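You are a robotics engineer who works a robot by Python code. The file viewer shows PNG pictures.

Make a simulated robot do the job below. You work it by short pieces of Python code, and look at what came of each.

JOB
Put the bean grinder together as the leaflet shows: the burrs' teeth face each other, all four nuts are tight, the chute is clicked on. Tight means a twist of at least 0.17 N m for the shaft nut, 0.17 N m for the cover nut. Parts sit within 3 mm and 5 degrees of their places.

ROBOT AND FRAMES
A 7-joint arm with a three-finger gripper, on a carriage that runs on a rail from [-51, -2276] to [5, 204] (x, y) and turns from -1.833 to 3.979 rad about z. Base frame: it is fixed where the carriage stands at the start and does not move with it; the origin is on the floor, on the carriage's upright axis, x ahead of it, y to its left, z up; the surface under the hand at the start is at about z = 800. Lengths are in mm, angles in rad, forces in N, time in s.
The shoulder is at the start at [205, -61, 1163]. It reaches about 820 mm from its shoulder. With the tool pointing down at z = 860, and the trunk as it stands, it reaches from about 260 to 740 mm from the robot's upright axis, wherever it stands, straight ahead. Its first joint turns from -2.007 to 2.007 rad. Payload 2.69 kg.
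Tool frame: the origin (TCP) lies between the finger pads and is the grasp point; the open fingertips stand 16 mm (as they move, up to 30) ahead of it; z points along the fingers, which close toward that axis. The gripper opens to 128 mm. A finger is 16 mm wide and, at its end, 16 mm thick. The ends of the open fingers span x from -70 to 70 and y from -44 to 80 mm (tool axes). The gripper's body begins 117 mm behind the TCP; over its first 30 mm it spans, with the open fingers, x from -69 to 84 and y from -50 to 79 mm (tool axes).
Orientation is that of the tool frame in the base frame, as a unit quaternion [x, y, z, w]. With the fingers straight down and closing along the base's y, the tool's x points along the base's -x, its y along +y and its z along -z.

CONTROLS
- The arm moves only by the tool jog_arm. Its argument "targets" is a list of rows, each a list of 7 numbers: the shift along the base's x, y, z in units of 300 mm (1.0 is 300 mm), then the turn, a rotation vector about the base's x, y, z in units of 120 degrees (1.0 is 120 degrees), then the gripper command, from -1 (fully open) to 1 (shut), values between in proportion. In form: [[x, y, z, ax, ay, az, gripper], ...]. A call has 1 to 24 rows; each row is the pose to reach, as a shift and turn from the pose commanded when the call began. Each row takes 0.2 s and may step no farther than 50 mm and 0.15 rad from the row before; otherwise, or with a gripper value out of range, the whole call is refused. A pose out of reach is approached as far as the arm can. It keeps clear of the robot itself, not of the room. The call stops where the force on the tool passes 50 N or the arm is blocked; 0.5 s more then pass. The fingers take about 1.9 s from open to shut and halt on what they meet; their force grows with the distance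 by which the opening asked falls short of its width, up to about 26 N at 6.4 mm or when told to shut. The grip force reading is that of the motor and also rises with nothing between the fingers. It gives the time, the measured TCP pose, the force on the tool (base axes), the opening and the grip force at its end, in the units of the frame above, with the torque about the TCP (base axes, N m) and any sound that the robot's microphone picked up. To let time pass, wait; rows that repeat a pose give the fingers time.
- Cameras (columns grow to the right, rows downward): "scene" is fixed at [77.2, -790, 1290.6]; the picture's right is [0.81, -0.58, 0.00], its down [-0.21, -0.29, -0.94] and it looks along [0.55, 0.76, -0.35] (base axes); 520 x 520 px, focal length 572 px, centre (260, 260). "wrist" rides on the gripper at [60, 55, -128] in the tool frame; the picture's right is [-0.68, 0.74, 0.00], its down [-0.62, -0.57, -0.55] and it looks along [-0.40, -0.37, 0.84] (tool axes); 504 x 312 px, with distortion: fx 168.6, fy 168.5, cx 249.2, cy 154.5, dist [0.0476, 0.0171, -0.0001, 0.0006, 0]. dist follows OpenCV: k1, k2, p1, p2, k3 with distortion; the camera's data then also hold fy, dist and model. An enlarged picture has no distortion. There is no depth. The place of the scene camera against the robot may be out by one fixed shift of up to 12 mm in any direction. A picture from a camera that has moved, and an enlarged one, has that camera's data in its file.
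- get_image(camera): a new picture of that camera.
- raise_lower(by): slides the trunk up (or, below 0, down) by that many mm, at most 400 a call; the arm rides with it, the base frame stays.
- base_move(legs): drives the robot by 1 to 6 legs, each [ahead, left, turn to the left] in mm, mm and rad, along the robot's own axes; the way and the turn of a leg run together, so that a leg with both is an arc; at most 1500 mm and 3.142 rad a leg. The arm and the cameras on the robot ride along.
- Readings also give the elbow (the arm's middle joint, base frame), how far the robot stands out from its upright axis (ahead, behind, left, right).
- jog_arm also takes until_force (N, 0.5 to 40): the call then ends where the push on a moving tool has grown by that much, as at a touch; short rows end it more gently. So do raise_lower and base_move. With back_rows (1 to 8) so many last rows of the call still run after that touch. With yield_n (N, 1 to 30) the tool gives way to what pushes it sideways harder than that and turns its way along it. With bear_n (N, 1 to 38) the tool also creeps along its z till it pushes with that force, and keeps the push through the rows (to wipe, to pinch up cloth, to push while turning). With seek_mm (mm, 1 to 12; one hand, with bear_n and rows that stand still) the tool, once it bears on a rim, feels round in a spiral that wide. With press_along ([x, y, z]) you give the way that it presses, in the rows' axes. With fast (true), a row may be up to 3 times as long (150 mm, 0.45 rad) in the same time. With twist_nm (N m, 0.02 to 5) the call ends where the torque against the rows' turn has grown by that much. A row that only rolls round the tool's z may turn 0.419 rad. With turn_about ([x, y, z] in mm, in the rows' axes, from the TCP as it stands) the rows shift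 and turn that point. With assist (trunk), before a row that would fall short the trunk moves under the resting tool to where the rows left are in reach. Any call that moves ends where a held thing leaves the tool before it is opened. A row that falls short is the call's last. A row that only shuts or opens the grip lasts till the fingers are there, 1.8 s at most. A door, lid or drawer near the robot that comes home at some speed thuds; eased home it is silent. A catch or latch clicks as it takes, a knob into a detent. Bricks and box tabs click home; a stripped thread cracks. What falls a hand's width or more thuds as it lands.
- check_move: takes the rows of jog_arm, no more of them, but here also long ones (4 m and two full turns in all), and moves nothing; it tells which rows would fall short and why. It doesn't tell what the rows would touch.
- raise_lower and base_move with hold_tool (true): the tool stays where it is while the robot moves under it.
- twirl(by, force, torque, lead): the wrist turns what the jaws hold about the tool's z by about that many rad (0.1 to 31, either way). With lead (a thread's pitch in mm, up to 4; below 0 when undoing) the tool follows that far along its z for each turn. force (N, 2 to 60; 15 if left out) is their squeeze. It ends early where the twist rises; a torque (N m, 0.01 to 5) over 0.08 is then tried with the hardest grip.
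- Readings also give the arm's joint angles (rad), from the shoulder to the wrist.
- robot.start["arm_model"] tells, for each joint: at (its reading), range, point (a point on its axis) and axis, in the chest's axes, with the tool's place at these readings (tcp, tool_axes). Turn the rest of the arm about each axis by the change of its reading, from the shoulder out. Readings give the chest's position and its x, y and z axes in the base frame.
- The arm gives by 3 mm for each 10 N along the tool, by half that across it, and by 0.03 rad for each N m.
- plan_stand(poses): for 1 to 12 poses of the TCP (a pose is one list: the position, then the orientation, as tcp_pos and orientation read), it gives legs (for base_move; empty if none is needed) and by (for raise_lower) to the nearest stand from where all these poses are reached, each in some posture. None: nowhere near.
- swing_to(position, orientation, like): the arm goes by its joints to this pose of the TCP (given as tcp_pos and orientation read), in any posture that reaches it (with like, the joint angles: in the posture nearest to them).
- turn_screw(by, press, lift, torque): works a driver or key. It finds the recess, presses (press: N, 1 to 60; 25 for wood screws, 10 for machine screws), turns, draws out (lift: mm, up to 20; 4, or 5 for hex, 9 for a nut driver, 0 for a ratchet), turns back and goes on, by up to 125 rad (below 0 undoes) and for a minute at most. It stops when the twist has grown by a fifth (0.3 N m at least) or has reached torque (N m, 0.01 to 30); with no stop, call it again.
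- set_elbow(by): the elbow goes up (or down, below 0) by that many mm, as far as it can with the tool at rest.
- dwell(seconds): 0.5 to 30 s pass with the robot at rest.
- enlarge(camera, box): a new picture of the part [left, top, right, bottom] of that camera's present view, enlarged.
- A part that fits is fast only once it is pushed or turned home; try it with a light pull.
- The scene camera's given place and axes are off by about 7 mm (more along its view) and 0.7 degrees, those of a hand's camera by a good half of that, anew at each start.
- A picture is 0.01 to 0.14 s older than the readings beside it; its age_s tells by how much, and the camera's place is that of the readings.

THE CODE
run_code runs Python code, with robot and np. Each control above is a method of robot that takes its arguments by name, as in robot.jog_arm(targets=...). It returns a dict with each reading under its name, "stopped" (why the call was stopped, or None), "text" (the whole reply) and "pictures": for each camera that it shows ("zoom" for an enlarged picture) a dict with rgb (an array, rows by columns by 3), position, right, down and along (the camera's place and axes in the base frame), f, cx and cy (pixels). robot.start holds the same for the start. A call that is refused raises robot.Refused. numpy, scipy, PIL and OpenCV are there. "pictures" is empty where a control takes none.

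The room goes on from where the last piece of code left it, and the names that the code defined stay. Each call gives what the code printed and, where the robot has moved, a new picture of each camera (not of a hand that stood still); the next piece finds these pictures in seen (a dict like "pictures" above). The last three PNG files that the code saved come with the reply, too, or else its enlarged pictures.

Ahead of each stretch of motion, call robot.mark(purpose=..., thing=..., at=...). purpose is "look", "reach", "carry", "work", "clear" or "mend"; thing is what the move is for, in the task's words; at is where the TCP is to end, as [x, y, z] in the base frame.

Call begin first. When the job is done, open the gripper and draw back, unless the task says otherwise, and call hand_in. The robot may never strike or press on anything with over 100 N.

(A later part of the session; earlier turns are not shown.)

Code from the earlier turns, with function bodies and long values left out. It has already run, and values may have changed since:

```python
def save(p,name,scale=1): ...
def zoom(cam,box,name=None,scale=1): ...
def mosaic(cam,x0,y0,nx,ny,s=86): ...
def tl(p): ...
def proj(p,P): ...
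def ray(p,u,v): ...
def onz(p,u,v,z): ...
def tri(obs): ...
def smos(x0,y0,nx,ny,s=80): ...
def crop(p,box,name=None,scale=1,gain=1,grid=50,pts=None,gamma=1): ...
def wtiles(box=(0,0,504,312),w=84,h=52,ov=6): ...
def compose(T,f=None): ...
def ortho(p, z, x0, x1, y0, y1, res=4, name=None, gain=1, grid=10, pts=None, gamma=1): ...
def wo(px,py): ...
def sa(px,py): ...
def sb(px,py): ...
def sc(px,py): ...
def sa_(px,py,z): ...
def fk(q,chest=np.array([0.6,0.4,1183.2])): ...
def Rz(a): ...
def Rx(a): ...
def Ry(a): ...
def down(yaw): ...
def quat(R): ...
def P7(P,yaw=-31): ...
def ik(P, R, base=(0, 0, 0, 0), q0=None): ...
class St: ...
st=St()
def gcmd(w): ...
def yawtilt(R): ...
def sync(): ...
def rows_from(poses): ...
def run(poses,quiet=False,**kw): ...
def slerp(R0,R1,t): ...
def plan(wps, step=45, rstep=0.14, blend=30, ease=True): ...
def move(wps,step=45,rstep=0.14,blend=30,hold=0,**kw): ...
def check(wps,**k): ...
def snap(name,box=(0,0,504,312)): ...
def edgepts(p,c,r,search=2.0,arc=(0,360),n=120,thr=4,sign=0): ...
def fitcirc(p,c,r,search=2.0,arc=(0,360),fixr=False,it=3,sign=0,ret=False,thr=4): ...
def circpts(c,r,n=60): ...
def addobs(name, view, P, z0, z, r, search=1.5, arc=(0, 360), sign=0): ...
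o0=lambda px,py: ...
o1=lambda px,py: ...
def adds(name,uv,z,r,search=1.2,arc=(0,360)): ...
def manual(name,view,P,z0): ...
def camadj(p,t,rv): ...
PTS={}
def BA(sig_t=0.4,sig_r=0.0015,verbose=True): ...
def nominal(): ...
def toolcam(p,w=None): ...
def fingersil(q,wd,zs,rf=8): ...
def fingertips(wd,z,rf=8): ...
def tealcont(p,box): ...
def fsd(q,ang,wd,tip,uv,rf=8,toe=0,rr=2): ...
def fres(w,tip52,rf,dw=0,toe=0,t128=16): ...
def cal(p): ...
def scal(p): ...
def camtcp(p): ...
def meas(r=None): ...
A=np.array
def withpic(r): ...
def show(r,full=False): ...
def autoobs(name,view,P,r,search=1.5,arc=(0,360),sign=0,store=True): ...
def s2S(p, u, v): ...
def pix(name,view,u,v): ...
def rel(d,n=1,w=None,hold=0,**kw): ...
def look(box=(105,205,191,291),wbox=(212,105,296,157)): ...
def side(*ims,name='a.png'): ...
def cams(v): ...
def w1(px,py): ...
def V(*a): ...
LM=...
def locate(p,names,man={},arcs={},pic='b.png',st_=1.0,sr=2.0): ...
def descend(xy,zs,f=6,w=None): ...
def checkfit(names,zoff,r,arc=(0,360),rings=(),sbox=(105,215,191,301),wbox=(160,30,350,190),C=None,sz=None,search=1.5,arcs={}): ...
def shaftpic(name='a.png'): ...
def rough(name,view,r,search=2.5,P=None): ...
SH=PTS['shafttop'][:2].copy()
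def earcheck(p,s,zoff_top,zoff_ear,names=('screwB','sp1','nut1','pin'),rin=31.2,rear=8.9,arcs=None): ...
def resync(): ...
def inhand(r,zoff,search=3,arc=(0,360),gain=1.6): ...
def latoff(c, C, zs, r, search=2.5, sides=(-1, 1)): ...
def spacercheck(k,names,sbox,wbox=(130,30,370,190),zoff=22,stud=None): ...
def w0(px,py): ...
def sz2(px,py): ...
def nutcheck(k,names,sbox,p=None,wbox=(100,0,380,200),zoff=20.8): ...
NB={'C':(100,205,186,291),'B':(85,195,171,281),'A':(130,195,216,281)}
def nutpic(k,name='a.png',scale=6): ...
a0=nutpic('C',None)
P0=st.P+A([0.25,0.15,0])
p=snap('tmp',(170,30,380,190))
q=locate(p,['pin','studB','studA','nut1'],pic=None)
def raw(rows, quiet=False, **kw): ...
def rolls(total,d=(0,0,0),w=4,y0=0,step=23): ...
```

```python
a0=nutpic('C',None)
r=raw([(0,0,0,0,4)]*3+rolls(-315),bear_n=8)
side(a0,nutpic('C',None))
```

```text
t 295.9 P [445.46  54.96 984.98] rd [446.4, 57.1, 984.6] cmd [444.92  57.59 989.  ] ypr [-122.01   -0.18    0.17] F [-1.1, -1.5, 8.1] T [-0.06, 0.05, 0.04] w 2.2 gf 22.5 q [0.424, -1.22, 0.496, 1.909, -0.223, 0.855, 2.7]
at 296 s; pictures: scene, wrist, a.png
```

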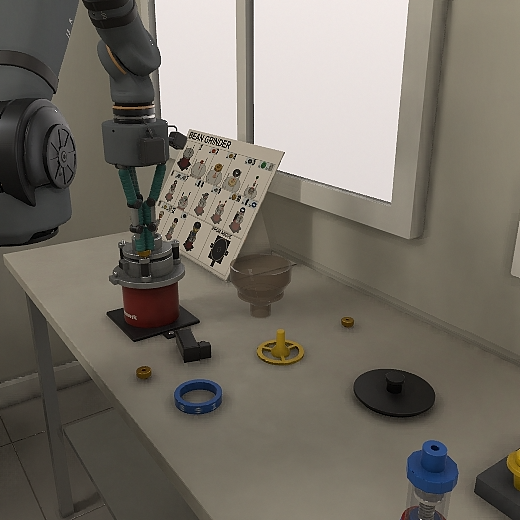

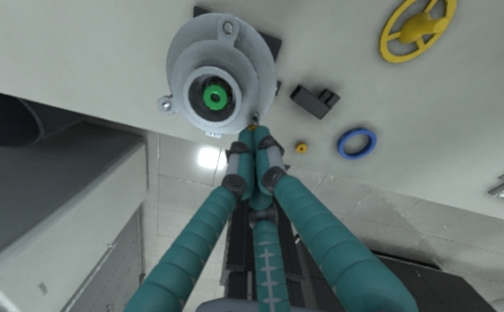

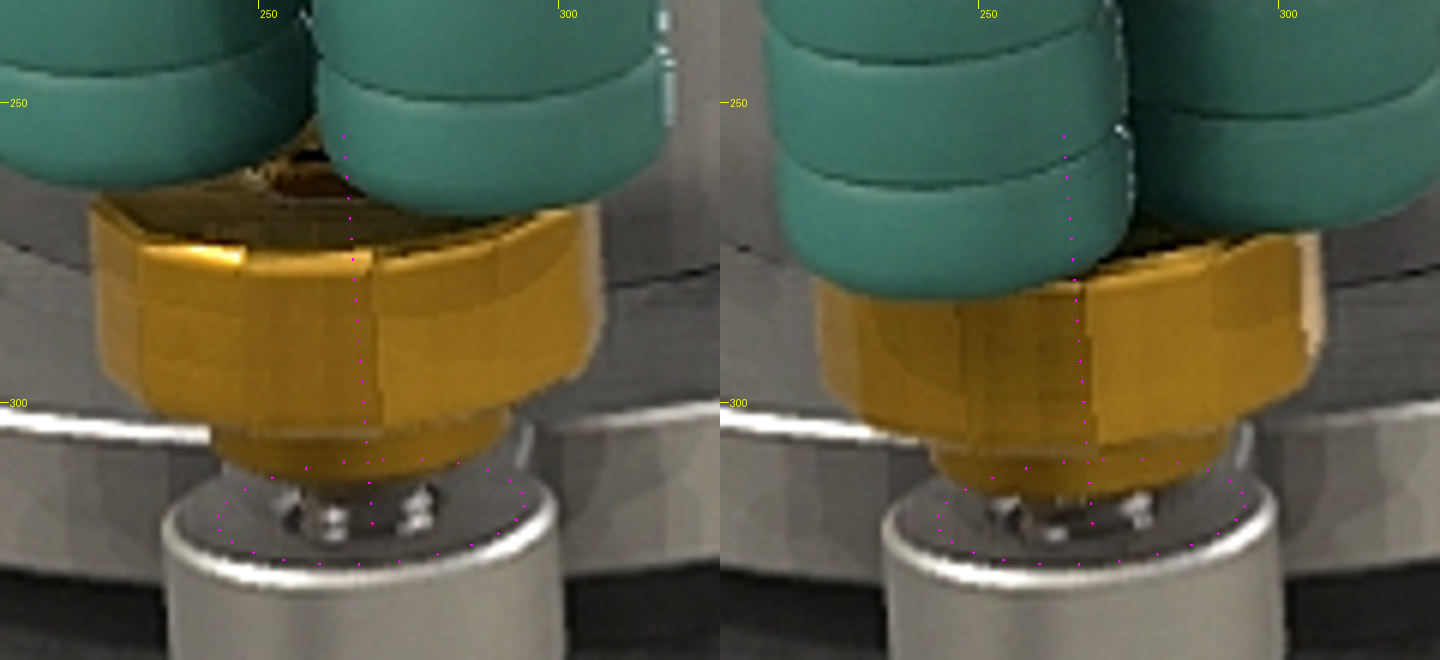

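```python
def ret(back=315,w=0):
    raw([(0,0,6,0,w)]+rolls(back,(0,0,6),w)+[(0,0,3.5,back,w)],quiet=True)
    r=st.r;print('  back: z',r['tcp_pos'],r['wrist_force'],r['joint angles'][-1],r['grip_width'],r['grip_force'],r['stopped'])
    return r
def stroke(turn=315,w=0,**kw):
    raw([(0,0,0,0,w)]*2+rolls(-turn,w=w),quiet=True,bear_n=8,**kw)
    r=st.r;print('stroke: z',r['tcp_pos'],r['wrist_force'],r['wrist_torque'],r['joint angles'][-1],r['grip_width'],r['stopped'])
    return r
ims=[]
for i in range(3):
    r=ret(w=4)
    if r['stopped'] or r['wrist_force'][2]>5: break
    r=stroke(w=4);ims.append(nutpic('C',None,4))
    if r['stopped']: break
side(*ims)
```

```text
t 296.9 P [444.21  57.84 985.77] rd [446.8, 57.8, 987.0] cmd [444.92  57.59 992.5 ] ypr [-115.08   -0.03    0.17] F [-0.6, -0.6, -0.6] T [0.0, 0.0, 0.04] w 4.4 gf 0.1 q [0.41, -1.204, 0.487, 1.913, -0.225, 0.862, 2.574]
    stopped in row 3: the held thing left the tool; the commanded pose is now the measured one
  back: z [446.8, 57.8, 987.0] [-0.6, -0.6, -0.6] 2.574 4.4 0.1 stopped in row 3: the held thing left the tool; the commanded pose is now the measured one
Traceback (most recent call last):
  File "code101", line 16, in <module>
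    side(*ims)
    ~~~~^^^^^^
  File "code22", line 15, in side
    im=Image.new('RGB',(sum(i.width for i in ims),max(i.height for i in ims)));x=0
                                                  ~~~^^^^^^^^^^^^^^^^^^^^^^^
ValueError: max() iterable argument is empty
at 297 s; pictures: scene, wrist
```

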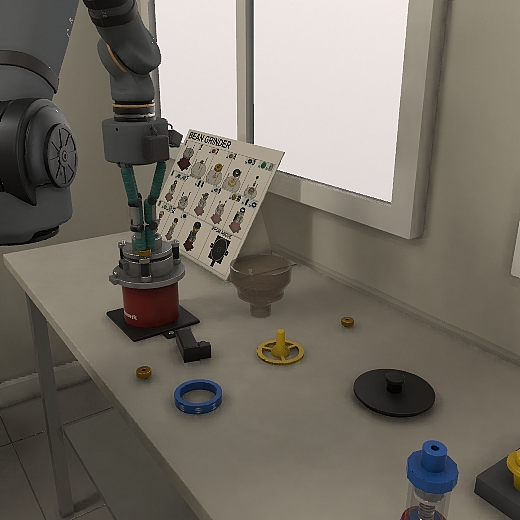

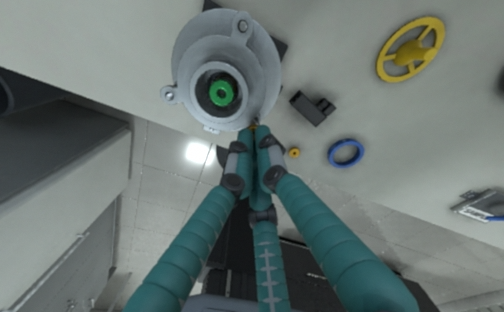

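```python
resync();print(st.P,yawtilt(st.R))
C=PTS['studC'];d=A([C[0]+0.3,C[1]+0.3,988.5])-st.P
raw([(d[0],d[1],d[2],0,8)]+rolls(308,tuple(d),8)+[(d[0],d[1],d[2]-2,308,8)])
def ret(back=315):
    raw([(0,0,2,0,12),(0,0,6,0,12)]+rolls(back,(0,0,6),12)[:-2]+rolls(back,(0,0,6),8)[-2:]+[(0,0,3.5,back,8)],quiet=True)
    r=st.r;print('  back: z',r['tcp_pos'],r['wrist_force'],r['joint angles'][-1],r['grip_width'],r['grip_force'],r['stopped'])
    return r
r=stroke(w=8);ims=[nutpic('C',None,4)]
for i in range(2):
    if r['stopped']: break
    r=ret()
    if r['stopped'] or r['wrist_force'][2]>5: break
    r=stroke(w=8);ims.append(nutpic('C',None,4))
side(*ims)
```

```text
[445.51  57.82 986.39] [-115.07   -0.06    0.12]
t 300.5 P [443.11  57.25 987.87] rd [444.5, 58.2, 986.7] cmd [445.12  57.94 986.5 ] ypr [-166.75   -0.14    0.08] F [0.3, 0.1, 0.6] T [0.02, 0.02, -0.04] w 6.8 gf 0.1 q [0.438, -1.239, 0.496, 1.899, -0.229, 0.869, -2.8]
stroke: z [445.6, 57.0, 984.2] [-0.2, -1.1, 8.0] [-0.01, -0.01, 0.01] 2.69 6.8 None
  back: z [445.9, 58.1, 984.1] [0.1, 0.2, -0.3] -2.806 7.6 0.1 None
stroke: z [445.6, 58.3, 983.5] [1.7, -0.5, 6.4] [-0.04, 0.02, 0.02] 2.641 7.2 None
  back: z [444.0, 59.9, 983.1] [0.5, 0.1, 0.9] -2.798 8.7 0.1 None
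stroke: z [445.4, 58.7, 982.7] [2.1, -1.9, 8.6] [-0.03, -0.01, 0.01] 2.595 8.3 None
at 319 s; pictures: scene, wrist, a.png
```

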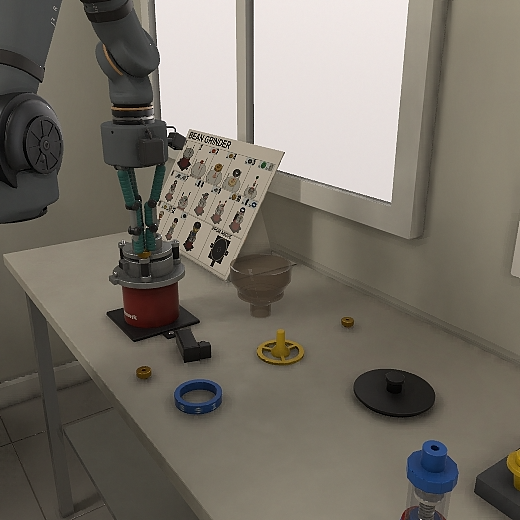

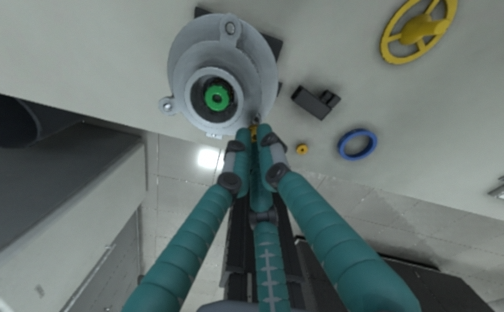

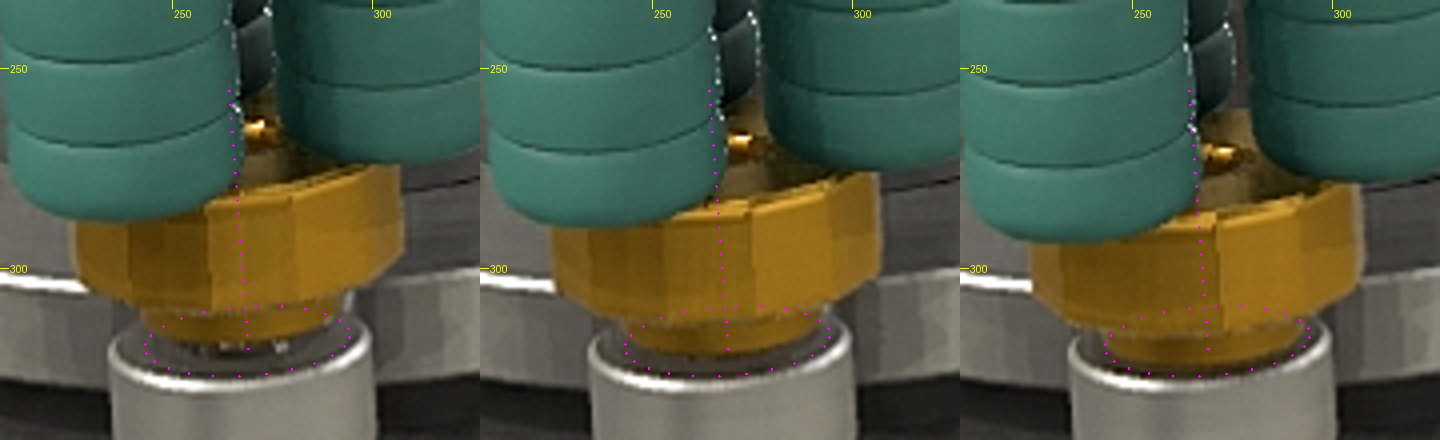

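```python
r=ret()
r=stroke(w=8,twist_nm=0.07);show(r)
side(ims[-1],nutpic('C',None,4))
```

```text
back: z [444.7, 58.3, 982.3] [-0.3, 1.7, -0.1] -2.803 8.9 0.1 None
stroke: z [443.6, 56.3, 982.3] [-1.6, -1.6, 8.2] [-0.02, 0.06, 0.06] 2.538 8.5 None
t 328.0 P [443.58  57.03 981.79] rd [443.6, 56.3, 982.3] cmd [445.12  57.94 997.  ] ypr [-121.77   -0.37    0.04] F [-1.6, -1.6, 8.2] T [-0.02, 0.06, 0.06] w 8.5 gf 0.1 q [-0.225, -0.351, 0.316, 2.258, -0.175, 0.656, 2.538]
at 328 s; pictures: scene, wrist, a.png
```

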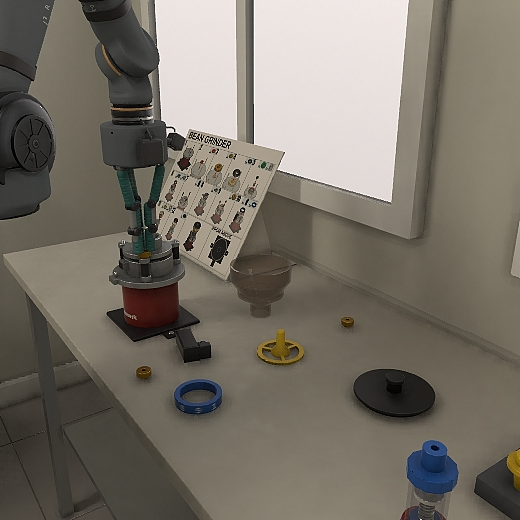

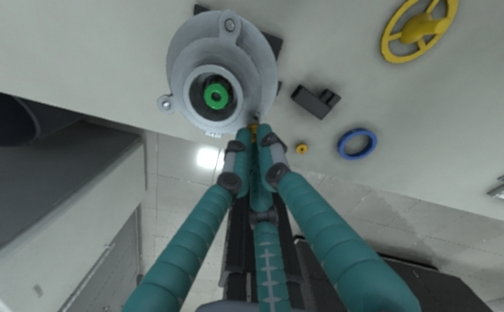

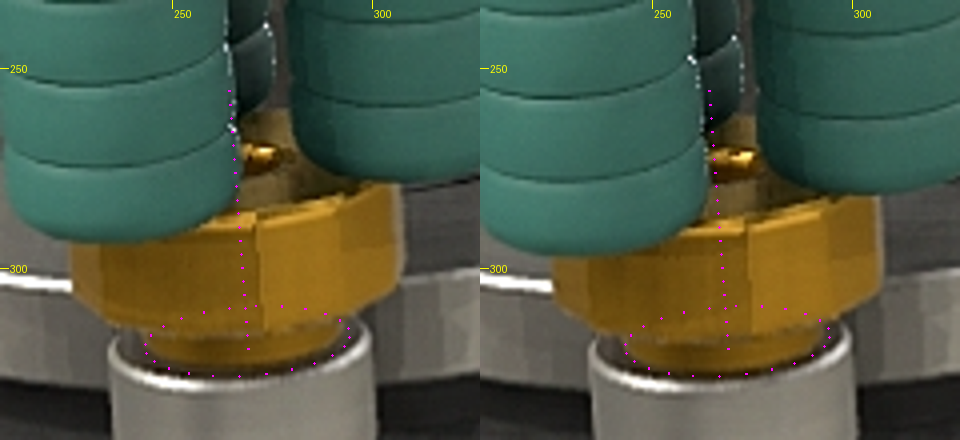

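```python
st.P[2]=979.6
dy=-66-(-121.8)
raw([(0,0,3,0,14),(0,0,7,0,30),(0,0,7,dy/3,30),(0,0,7,2*dy/3,30),(0,0,7,dy,30),(0,0,2,dy,30),(0,0,-3.6,dy,30),(0,0,-3.6,dy,30)])
a0=nutpic('C',None,4)
raw([(0,0,0,0,0)])
r=raw([(0,0,0,-4*(i+1),0) for i in range(15)],twist_nm=0.25)
side(a0,nutpic('C',None,4))
```

```text
t 329.8 P [444.37  56.19 975.93] rd [444.2, 58.6, 975.7] cmd [445.12  57.94 976.  ] ypr [-66.16   0.13   0.09] F [0.2, -0.1, 0.4] T [-0.01, 0.01, 0.0] w 30.5 gf 0.1 q [-0.112, -0.52, 0.354, 2.225, -0.164, 0.653, 1.614]
t 330.6 P [444.79  55.6  975.76] rd [444.7, 58.0, 976.1] cmd [445.12  57.94 976.  ] ypr [-66.11   0.1    0.06] F [1.3, -1.5, -0.1] T [-0.05, -0.03, -0.01] w 22.1 gf 25.8 q [-0.112, -0.52, 0.356, 2.225, -0.166, 0.653, 1.614]
    mean force: [0.15, -0.6, -0.47]
t 333.1 P [443.41  56.86 974.87] rd [444.7, 58.0, 976.0] cmd [445.12  57.94 976.  ] ypr [-83.29   0.3    0.16] F [0.5, -1.3, -0.1] T [0.0, -0.02, -0.08] w 22.1 gf 25.2 q [-0.15, -0.461, 0.349, 2.238, -0.161, 0.646, 1.892]
    stopped in row 5: the torque grew by the amount asked; the commanded pose is now the measured one
at 333 s; pictures: scene, wrist, a.png
```

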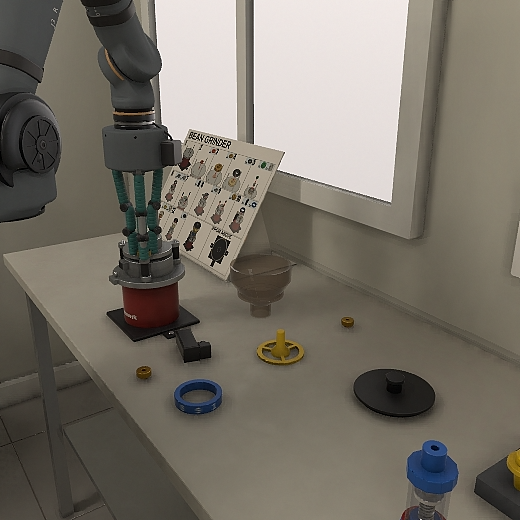

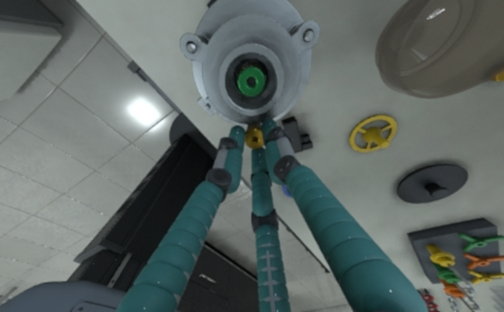

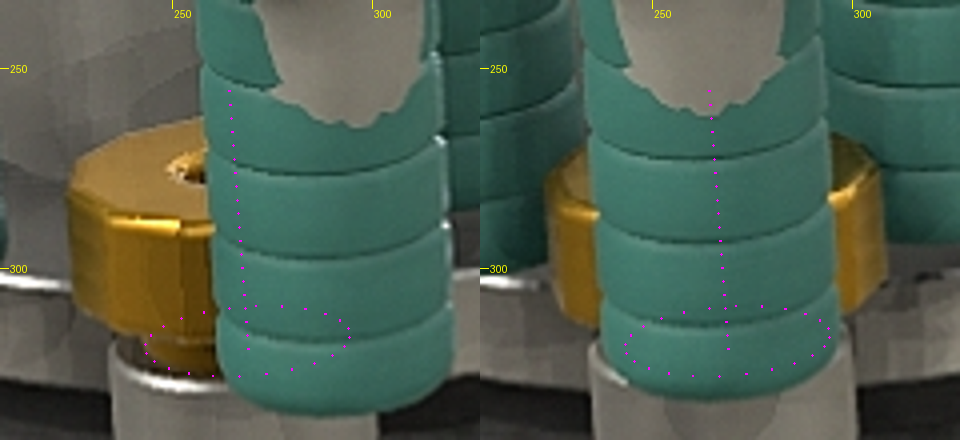

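```python
resync()
robot.mark(purpose='clear',thing='cover nut 1',at=[445,58,1000])
run([(st.P,st.R,31)]*2,quiet=True)
robot.mark(purpose='reach',thing='cover nut 2',at=[374,-69,834])
x,y=PTS['nut1'][:2];Yp=down(20)
wps=[(st.P+A([0,0,28]),None,32),(V(x,y,990),down(-30),38),(V(x,y,850),Yp,38)]
check(wps)
ps=plan(wps,blend=14)
ps+=[(V(x,y,z),Yp,38) for z in (842,837,834.5,834)]
run(ps)
inhand(3.5,21,3,gain=1.1)
p=snap('v16',(150,80,400,270));save(p,'b.png',0.8)
```

```text
15 every row is in reach
t 338.0 P [374.22 -70.27 834.23] rd [374.4, -68.4, 833.3] cmd [374.09 -68.6  834.  ] ypr [20.22 -0.18  0.  ] F [0.1, 0.7, 0.0] T [0.04, -0.01, -0.01] w 38.0 gf 0.1 q [0.796, -1.489, 0.817, 2.325, -0.096, -0.002, 0.435]
rel [  0.28   0.51 -21.     3.64   0.1  120.  ]
at 338 s; pictures: scene, wrist, a.png, b.png
```

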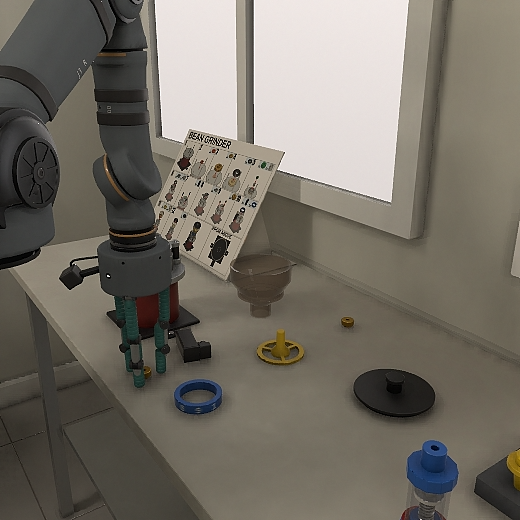

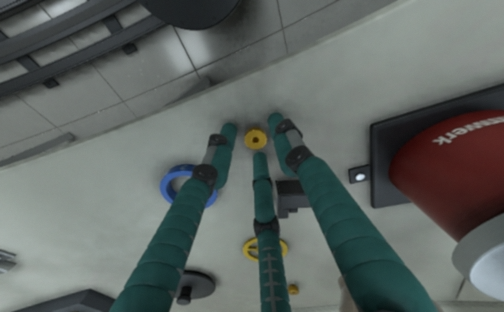

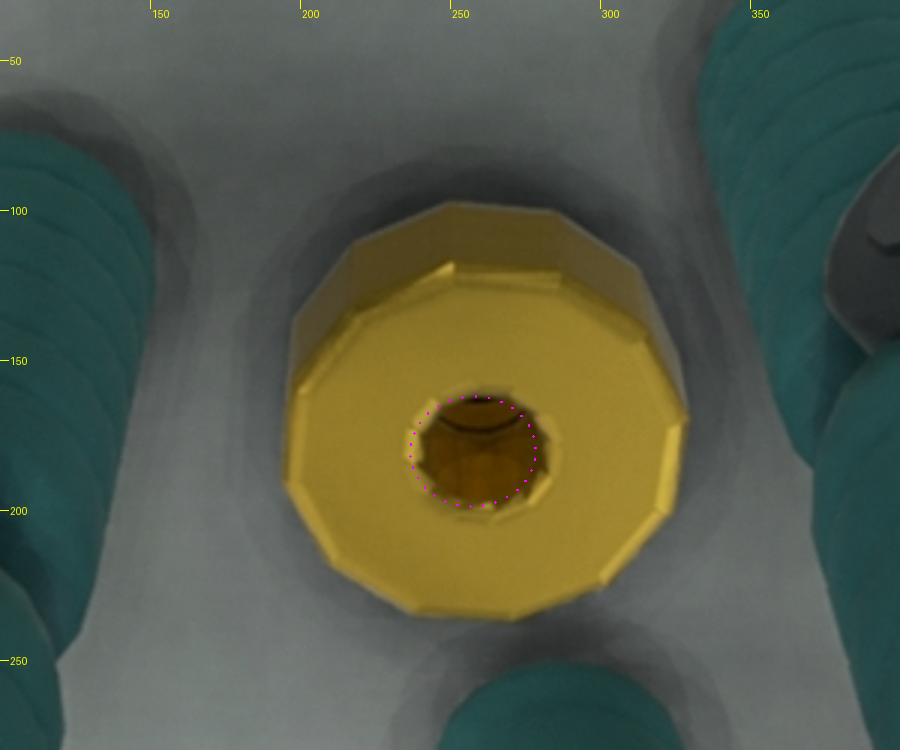

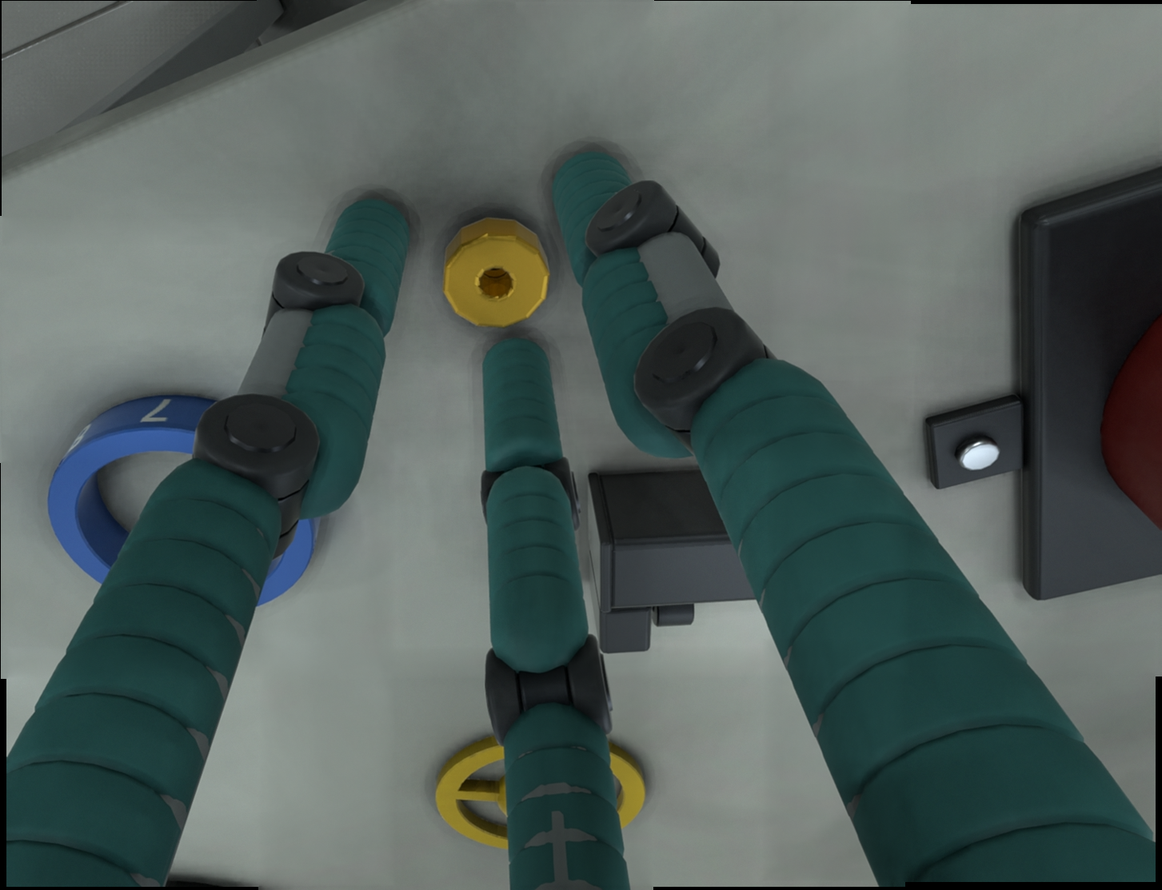

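```python
run([(st.P+A([0.5,0.2,0]),st.R,30),(st.P+A([0.5,0.2,0]),st.R,0)])
LM.pop('nut1',None)
x,y=PTS['studB'][:2];Yn=down(64)
robot.mark(purpose='carry',thing='cover nut 2',at=[447,149,982])
wps=[(V(374,-68,930),None,0),(V(400,20,1008),down(40),0),(V(x,y,1008),Yn,0),(V(x,y,994),None,0)]
ps=plan(wps,blend=30)
ps+=[(V(x,y,z),Yn,0) for z in (990,987,985.5,984.5,984.5)]
run(ps)
p=snap('tmp',(100,0,380,200));save(p,'b.png',0.6)
q,o=nutcheck('B',['screwB','pin','green'],NB['B'],p,zoff=21.6)
```

```text
t 339.2 P [374.28 -69.31 832.45] rd [374.6, -68.0, 833.6] cmd [374.59 -68.4  834.  ] ypr [20.25 -0.07  0.05] F [-0.3, 0.0, 0.0] T [0.0, 0.02, -0.04] w 22.1 gf 25.6 q [0.791, -1.485, 0.817, 2.325, -0.096, 0.0, 0.435]
t 342.4 P [447.18 149.78 985.28] rd [446.8, 150.8, 985.5] cmd [446.82 149.28 984.5 ] ypr [64.03 -0.03 -0.12] F [-0.4, -0.6, -0.5] T [0.0, 0.01, -0.04] w 22.1 gf 26.3 q [0.103, -1.007, 0.56, 1.763, -0.257, 0.96, -0.468]
located TCP [447.   150.23 985.23] [64.01  0.03 -0.2 ] adj [ 0.63  0.2   0.03  1.56 -0.95 -0.28] {'screwB': 0.7, 'pin': 0.4, 'green': 0.3}
hole [0.34 0.47] [  3.62   0.15 120.  ] outer [0.1  0.88] [ 11.13   0.28 110.  ] bottom z 950.1280360547514
at 342 s; pictures: scene, wrist, b.png, a.png
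```

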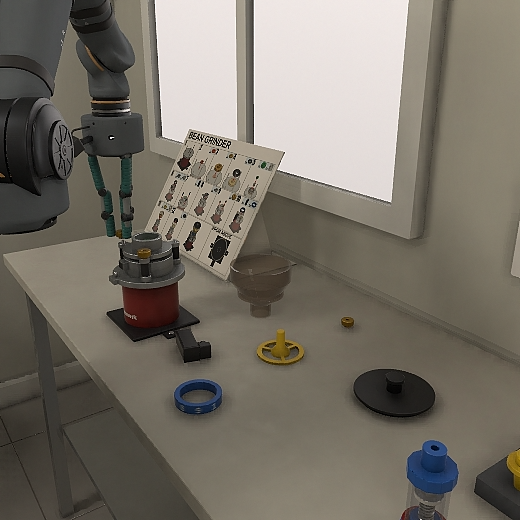

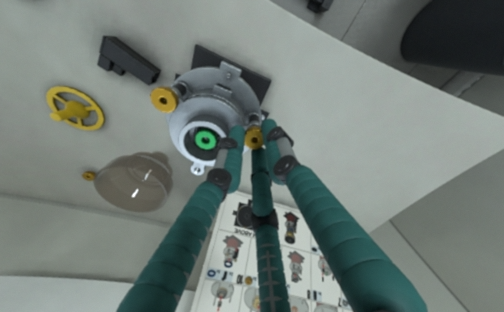

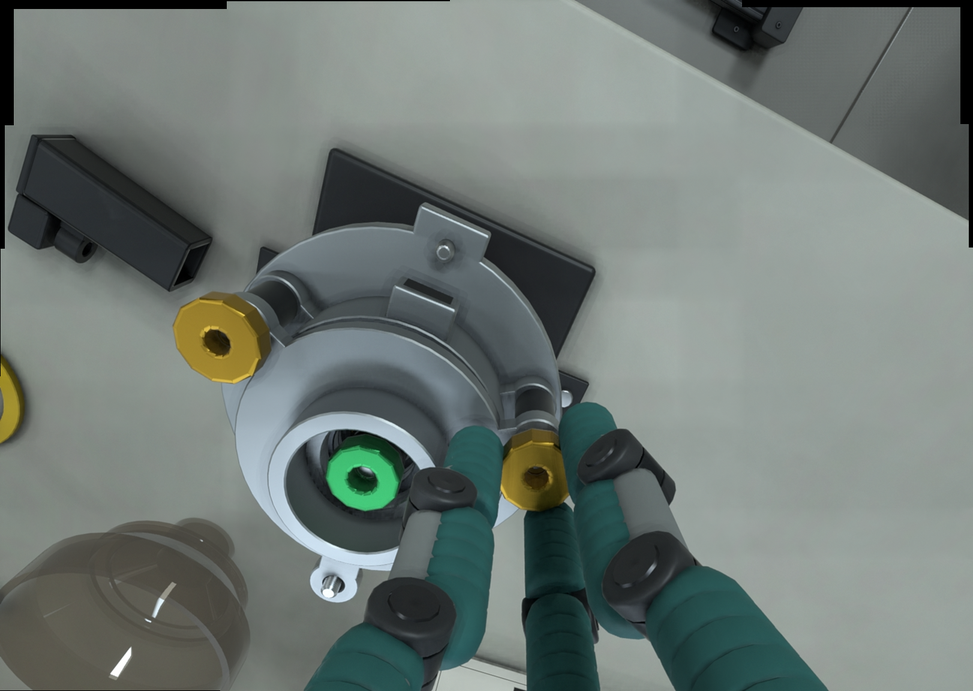

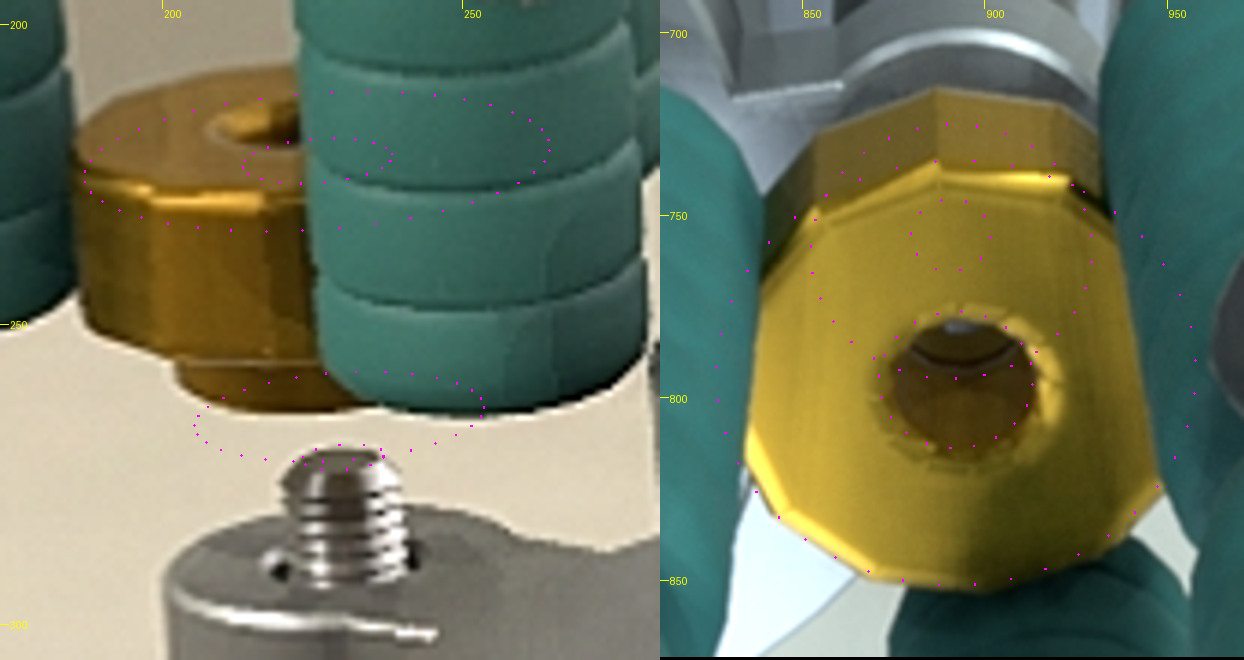

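```python
r=descend(st.P[:2]+A([0.35,-0.2]),[983.5,982.5,981.5,980.5,979.5,978.5,977.5,976.5,975.5],f=4)
LM['nutC']=(A([*PTS['studC'][:2],955.2]),3.6)
q,o=nutcheck('B',['screwB','pin','green','nutC'],NB['B'],zoff=20.3)
```

```text
t 344.1 P [446.43 150.04 981.09] rd [447.3, 150.1, 980.2] cmd [447.17 149.08 980.65] ypr [64.03 -0.05 -0.14] F [0.2, 0.5, -0.1] T [0.04, -0.01, -0.01] w 22.1 gf 25.3 q [0.106, -1.009, 0.567, 1.766, -0.251, 0.944, -0.464]
    stopped in row 6: the force on the tool changed by as much as was asked; the commanded pose now lies on the row's line, as far along as the tool got
located TCP [447.14 149.9  981.32] [64.04 -0.   -0.22] adj [-0.28  0.83  0.15  1.23 -0.7  -0.76] {'screwB': 0.4, 'pin': 0.5, 'green': 0.4, 'nutC': 0.5}
hole [-0.31 -0.12] [  3.46   0.12 120.  ] outer [-0.39  0.26] [ 11.06   0.25 108.  ] bottom z 947.5241638785599
at 344 s; pictures: scene, wrist, a.png
```

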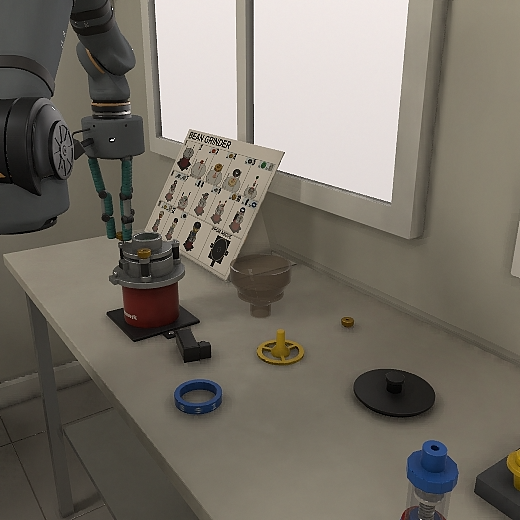

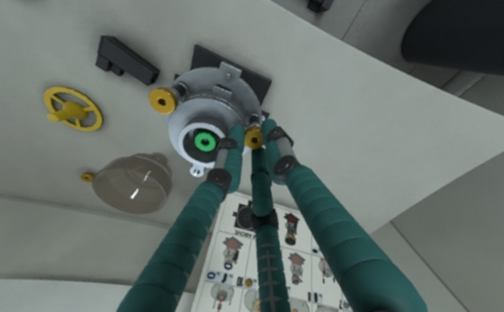

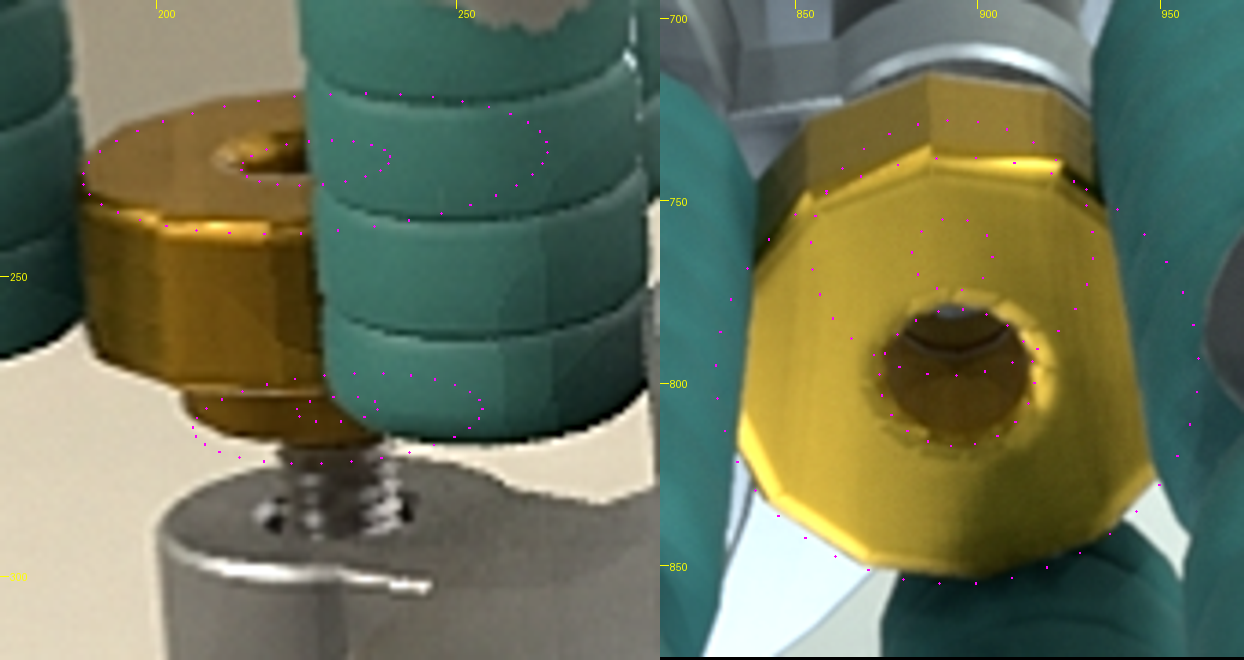

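```python
robot.mark(purpose='work',thing='cover nut 2',at=[447,149,976])
a0=nutpic('B',None)
P0=st.P+A([0.25,0,0])
r=run([(P0,down(y_),0) for y_ in np.linspace(64,-6,7)[1:]],bear_n=4,twist_nm=0.15)
side(a0,nutpic('B',None))
```

```text
t 345.7 P [447.3  147.71 978.02] rd [446.8, 149.4, 977.8] cmd [446.8 149.4 977.8] ypr [-5.95 -0.05  0.02] F [1.5, 1.0, 5.4] T [-0.09, 0.02, -0.01] w 22.1 gf 25.7 q [0.058, -0.948, 0.552, 1.81, -0.239, 0.908, 0.752]
at 346 s; pictures: scene, wrist, a.png
```

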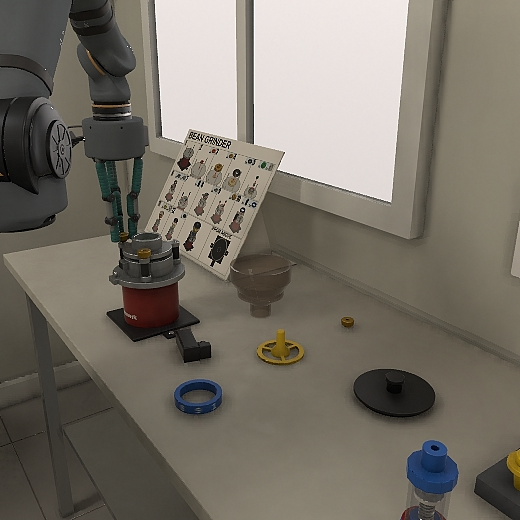

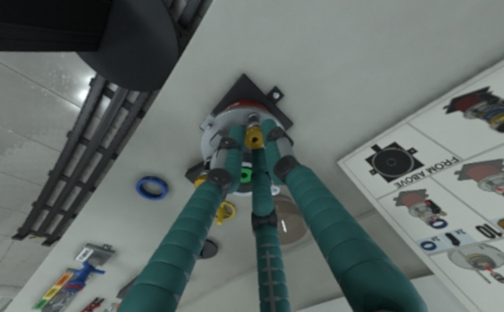

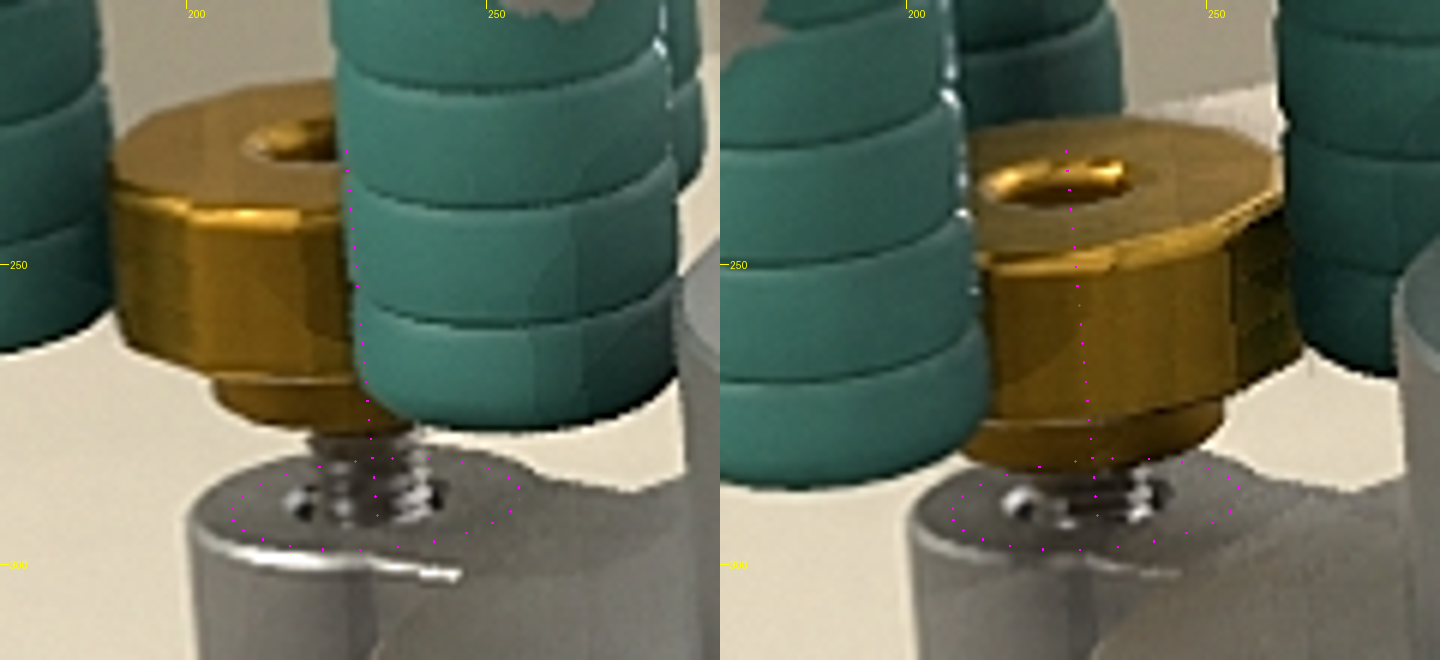

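```python
def rundown(k,n,zc,xy):
    # zc: commanded z now (belief)
    st.P=A([*xy,zc]);st.R=down(-6);up=989-zc
    back=np.degrees(st.r['joint angles'][-1]+2.78)
    raw([(0,0,1.2,0,26),(0,0,1.5,5,27),(0,0,6,10,27),(0,0,up,16,27),(0,0,up,16,8)]+rolls(back-16,(0,0,up),8,16)+[(0,0,up-2.5,back,8)])
    ims=[nutpic(k,None,3)]
    r=stroke(w=8);ims.append(nutpic(k,None,3))
    for i in range(n-1):
        if r['stopped']: break
        r=ret()
        if r['stopped'] or r['wrist_force'][2]>5: break
        r=stroke(w=8);ims.append(nutpic(k,None,3))
    side(*ims)
rundown('B',4,976.4,P0[:2])
```

```text
t 349.9 P [445.84 148.48 986.61] rd [446.1, 149.3, 987.1] cmd [447.42 149.08 986.5 ] ypr [-163.48    0.36   -0.09] F [0.1, 0.4, -0.1] T [-0.02, -0.04, 0.0] w 7.8 gf 0.1 q [0.129, -1.033, 0.567, 1.742, -0.257, 0.979, -2.791]
stroke: z [446.5, 149.9, 985.1] [-0.8, 2.5, 6.6] [0.05, 0.04, 0.04] 2.658 7.0 None
  back: z [446.7, 149.0, 986.4] [0.3, 0.0, 0.1] -2.796 8.1 0.1 None
stroke: z [446.7, 149.2, 984.9] [1.3, -1.2, 7.1] [-0.01, 0.0, 0.03] 2.627 8.1 None
  back: z [445.6, 150.6, 985.4] [-1.2, 0.2, 0.3] -2.789 8.1 0.0 None
stroke: z [446.6, 150.0, 983.8] [1.1, -0.7, 6.9] [-0.03, -0.08, 0.0] 2.588 7.7 None
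  back: z [445.7, 150.3, 983.9] [-0.1, -0.8, -0.8] -2.796 7.7 0.2 None
stroke: z [446.1, 150.5, 982.8] [1.8, -0.1, 6.9] [-0.01, -0.05, 0.05] 2.573 7.4 None
at 376 s; pictures: scene, wrist, a.png
```

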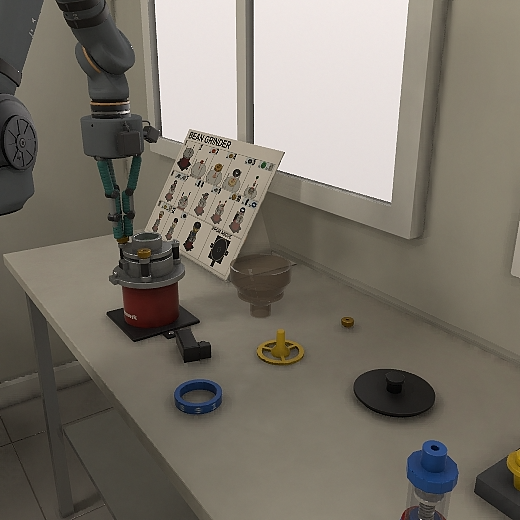

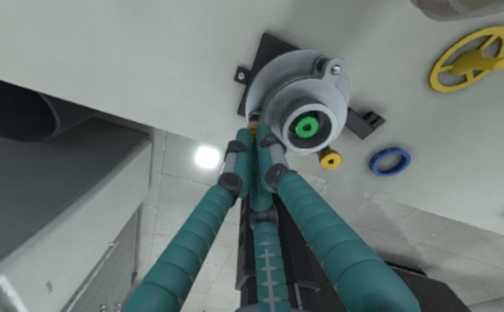

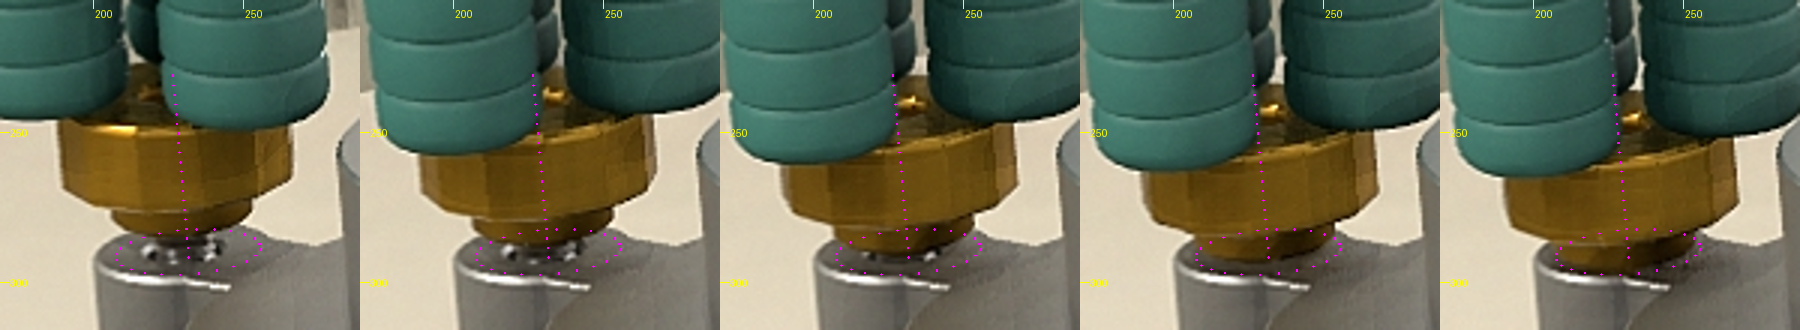

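```python
def finish(k,extra=None):
    r=ret()
    yaw=yawtilt(st.R)[0]%360
    r=stroke(turn=yaw+66,w=8);show(r)
    a0=nutpic(k,None,4)
    zc=(meas()[0][2]+r['tcp_pos'][2])/2-2.3;st.P[2]=zc
    raw([(0,0,3,0,14),(0,0,6.5,0,30),(0,0,6.5,0,30),(0,0,1,0,30),(0,0,976-zc,0,30),(0,0,976-zc,0,30)],quiet=True)
    raw([(0,0,0,0,0)])
    r=raw([(0,0,0,-4*(i+1),0) for i in range(15)],twist_nm=0.25)
    side(a0,nutpic(k,None,4));return r
r=finish('B')
```

```text
back: z [444.9, 149.4, 981.7] [0.0, -0.9, 3.9] -2.791 8.3 0.0 None
stroke: z [446.6, 150.1, 982.4] [0.6, -1.9, 8.5] [-0.03, -0.04, 0.05] 1.686 7.9 None
t 383.5 P [444.71 149.78 982.23] rd [446.6, 150.1, 982.4] cmd [ 447.42  149.08 1000.5 ] ypr [-65.81   0.05   0.06] F [0.6, -1.9, 8.5] T [-0.03, -0.04, 0.05] w 7.9 gf 0.0 q [-0.36, -0.387, 0.436, 2.016, -0.209, 0.801, 1.686]
t 385.6 P [446.21 149.86 975.29] rd [447.4, 149.9, 975.9] cmd [447.42 149.08 976.  ] ypr [-65.79  -0.17   0.02] F [0.9, -0.4, -0.9] T [0.0, -0.06, -0.02] w 21.9 gf 26.1 q [-0.36, -0.387, 0.45, 2.025, -0.202, 0.771, 1.696]
    mean force: [0.82, 0.16, -0.31]
t 390.6 P [447.26 149.79 975.79] rd [447.7, 151.1, 975.6] cmd [447.42 149.08 976.  ] ypr [-99.05  -0.14  -0.05] F [0.3, 0.4, 0.1] T [0.03, 0.03, -0.09] w 21.3 gf 25.9 q [-0.436, -0.276, 0.443, 2.04, -0.204, 0.763, 2.244]
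    stopped in row 9: the torque grew by the amount asked; the commanded pose is now the measured one
at 391 s; pictures: scene, wrist, a.png
```

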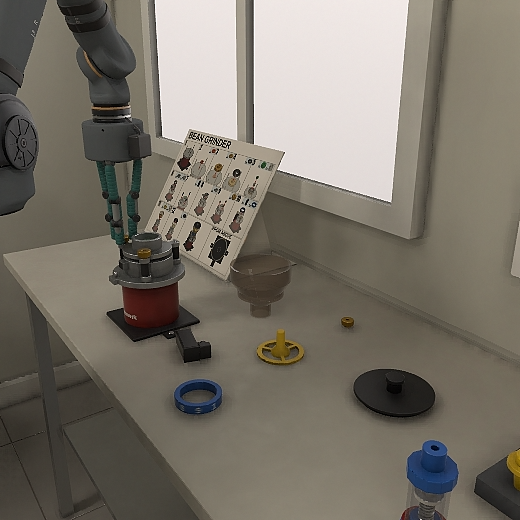

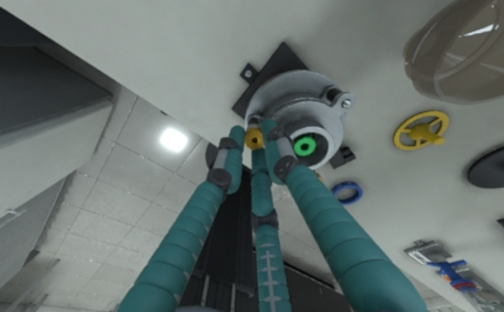

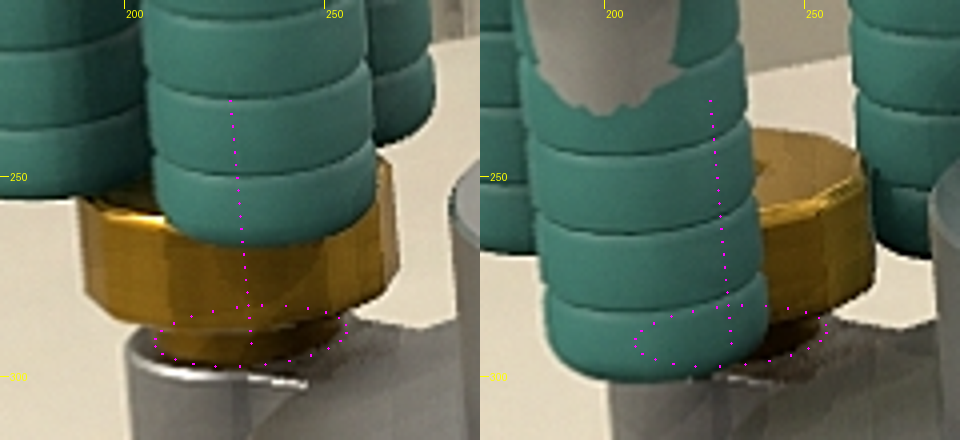

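```python
resync()
x,y=PTS['nut2'][:2];print(PTS['nut2'])
for lean in (0,2,3,4,5,7):
    Rl=Ry(-lean)@down(-30)
    tip=A([x,y,804.5]);P=tip-Rl[:,2]*29.5
    print(lean,P,ik(P,Rl,(-1.5,-128,0,-5))[0],end=' ')
    check([(st.P+A([0,0,30]),None,32),(A([640,-90,980]),Rl,38),(P-Rl[:,2]*50,Rl,38),(P,Rl,38)])
```

```text
[ 746.14 -127.78  813.78]
0 [ 746.14 -127.78  834.  ] [-0.    0.    1.57  0.27 -0.45  1.53  0.08] 15 would fall short: row 14, 15 (row 14: the arm is stretched; short by 29.0 mm and 0.0 rad; no clear posture reaches the last pose from here; it does with the tool turned by [0.227, -0.122, 0.0] rad about the base axes; with assist the robot looks for a place from which the rows are in reach)
2 [ 745.11 -127.78  833.98] [ 0.06 -0.08  1.5   0.42 -0.4   1.39  0.14] 15 every row is in reach
3 [ 744.6  -127.78  833.96] [ 0.11 -0.15  1.44  0.57 -0.35  1.27  0.21] 15 every row is in reach
4 [ 744.08 -127.78  833.93] [ 0.15 -0.2   1.4   0.67 -0.33  1.18  0.25] 15 every row is in reach
5 [ 743.57 -127.78  833.89] [ 0.18 -0.23  1.37  0.75 -0.31  1.11  0.28] 15 every row is in reach
7 [ 742.55 -127.78  833.78] [ 0.23 -0.3   1.31  0.87 -0.27  0.98  0.34] 15 every row is in reach
at 391 s; pictures: scene, wrist
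```

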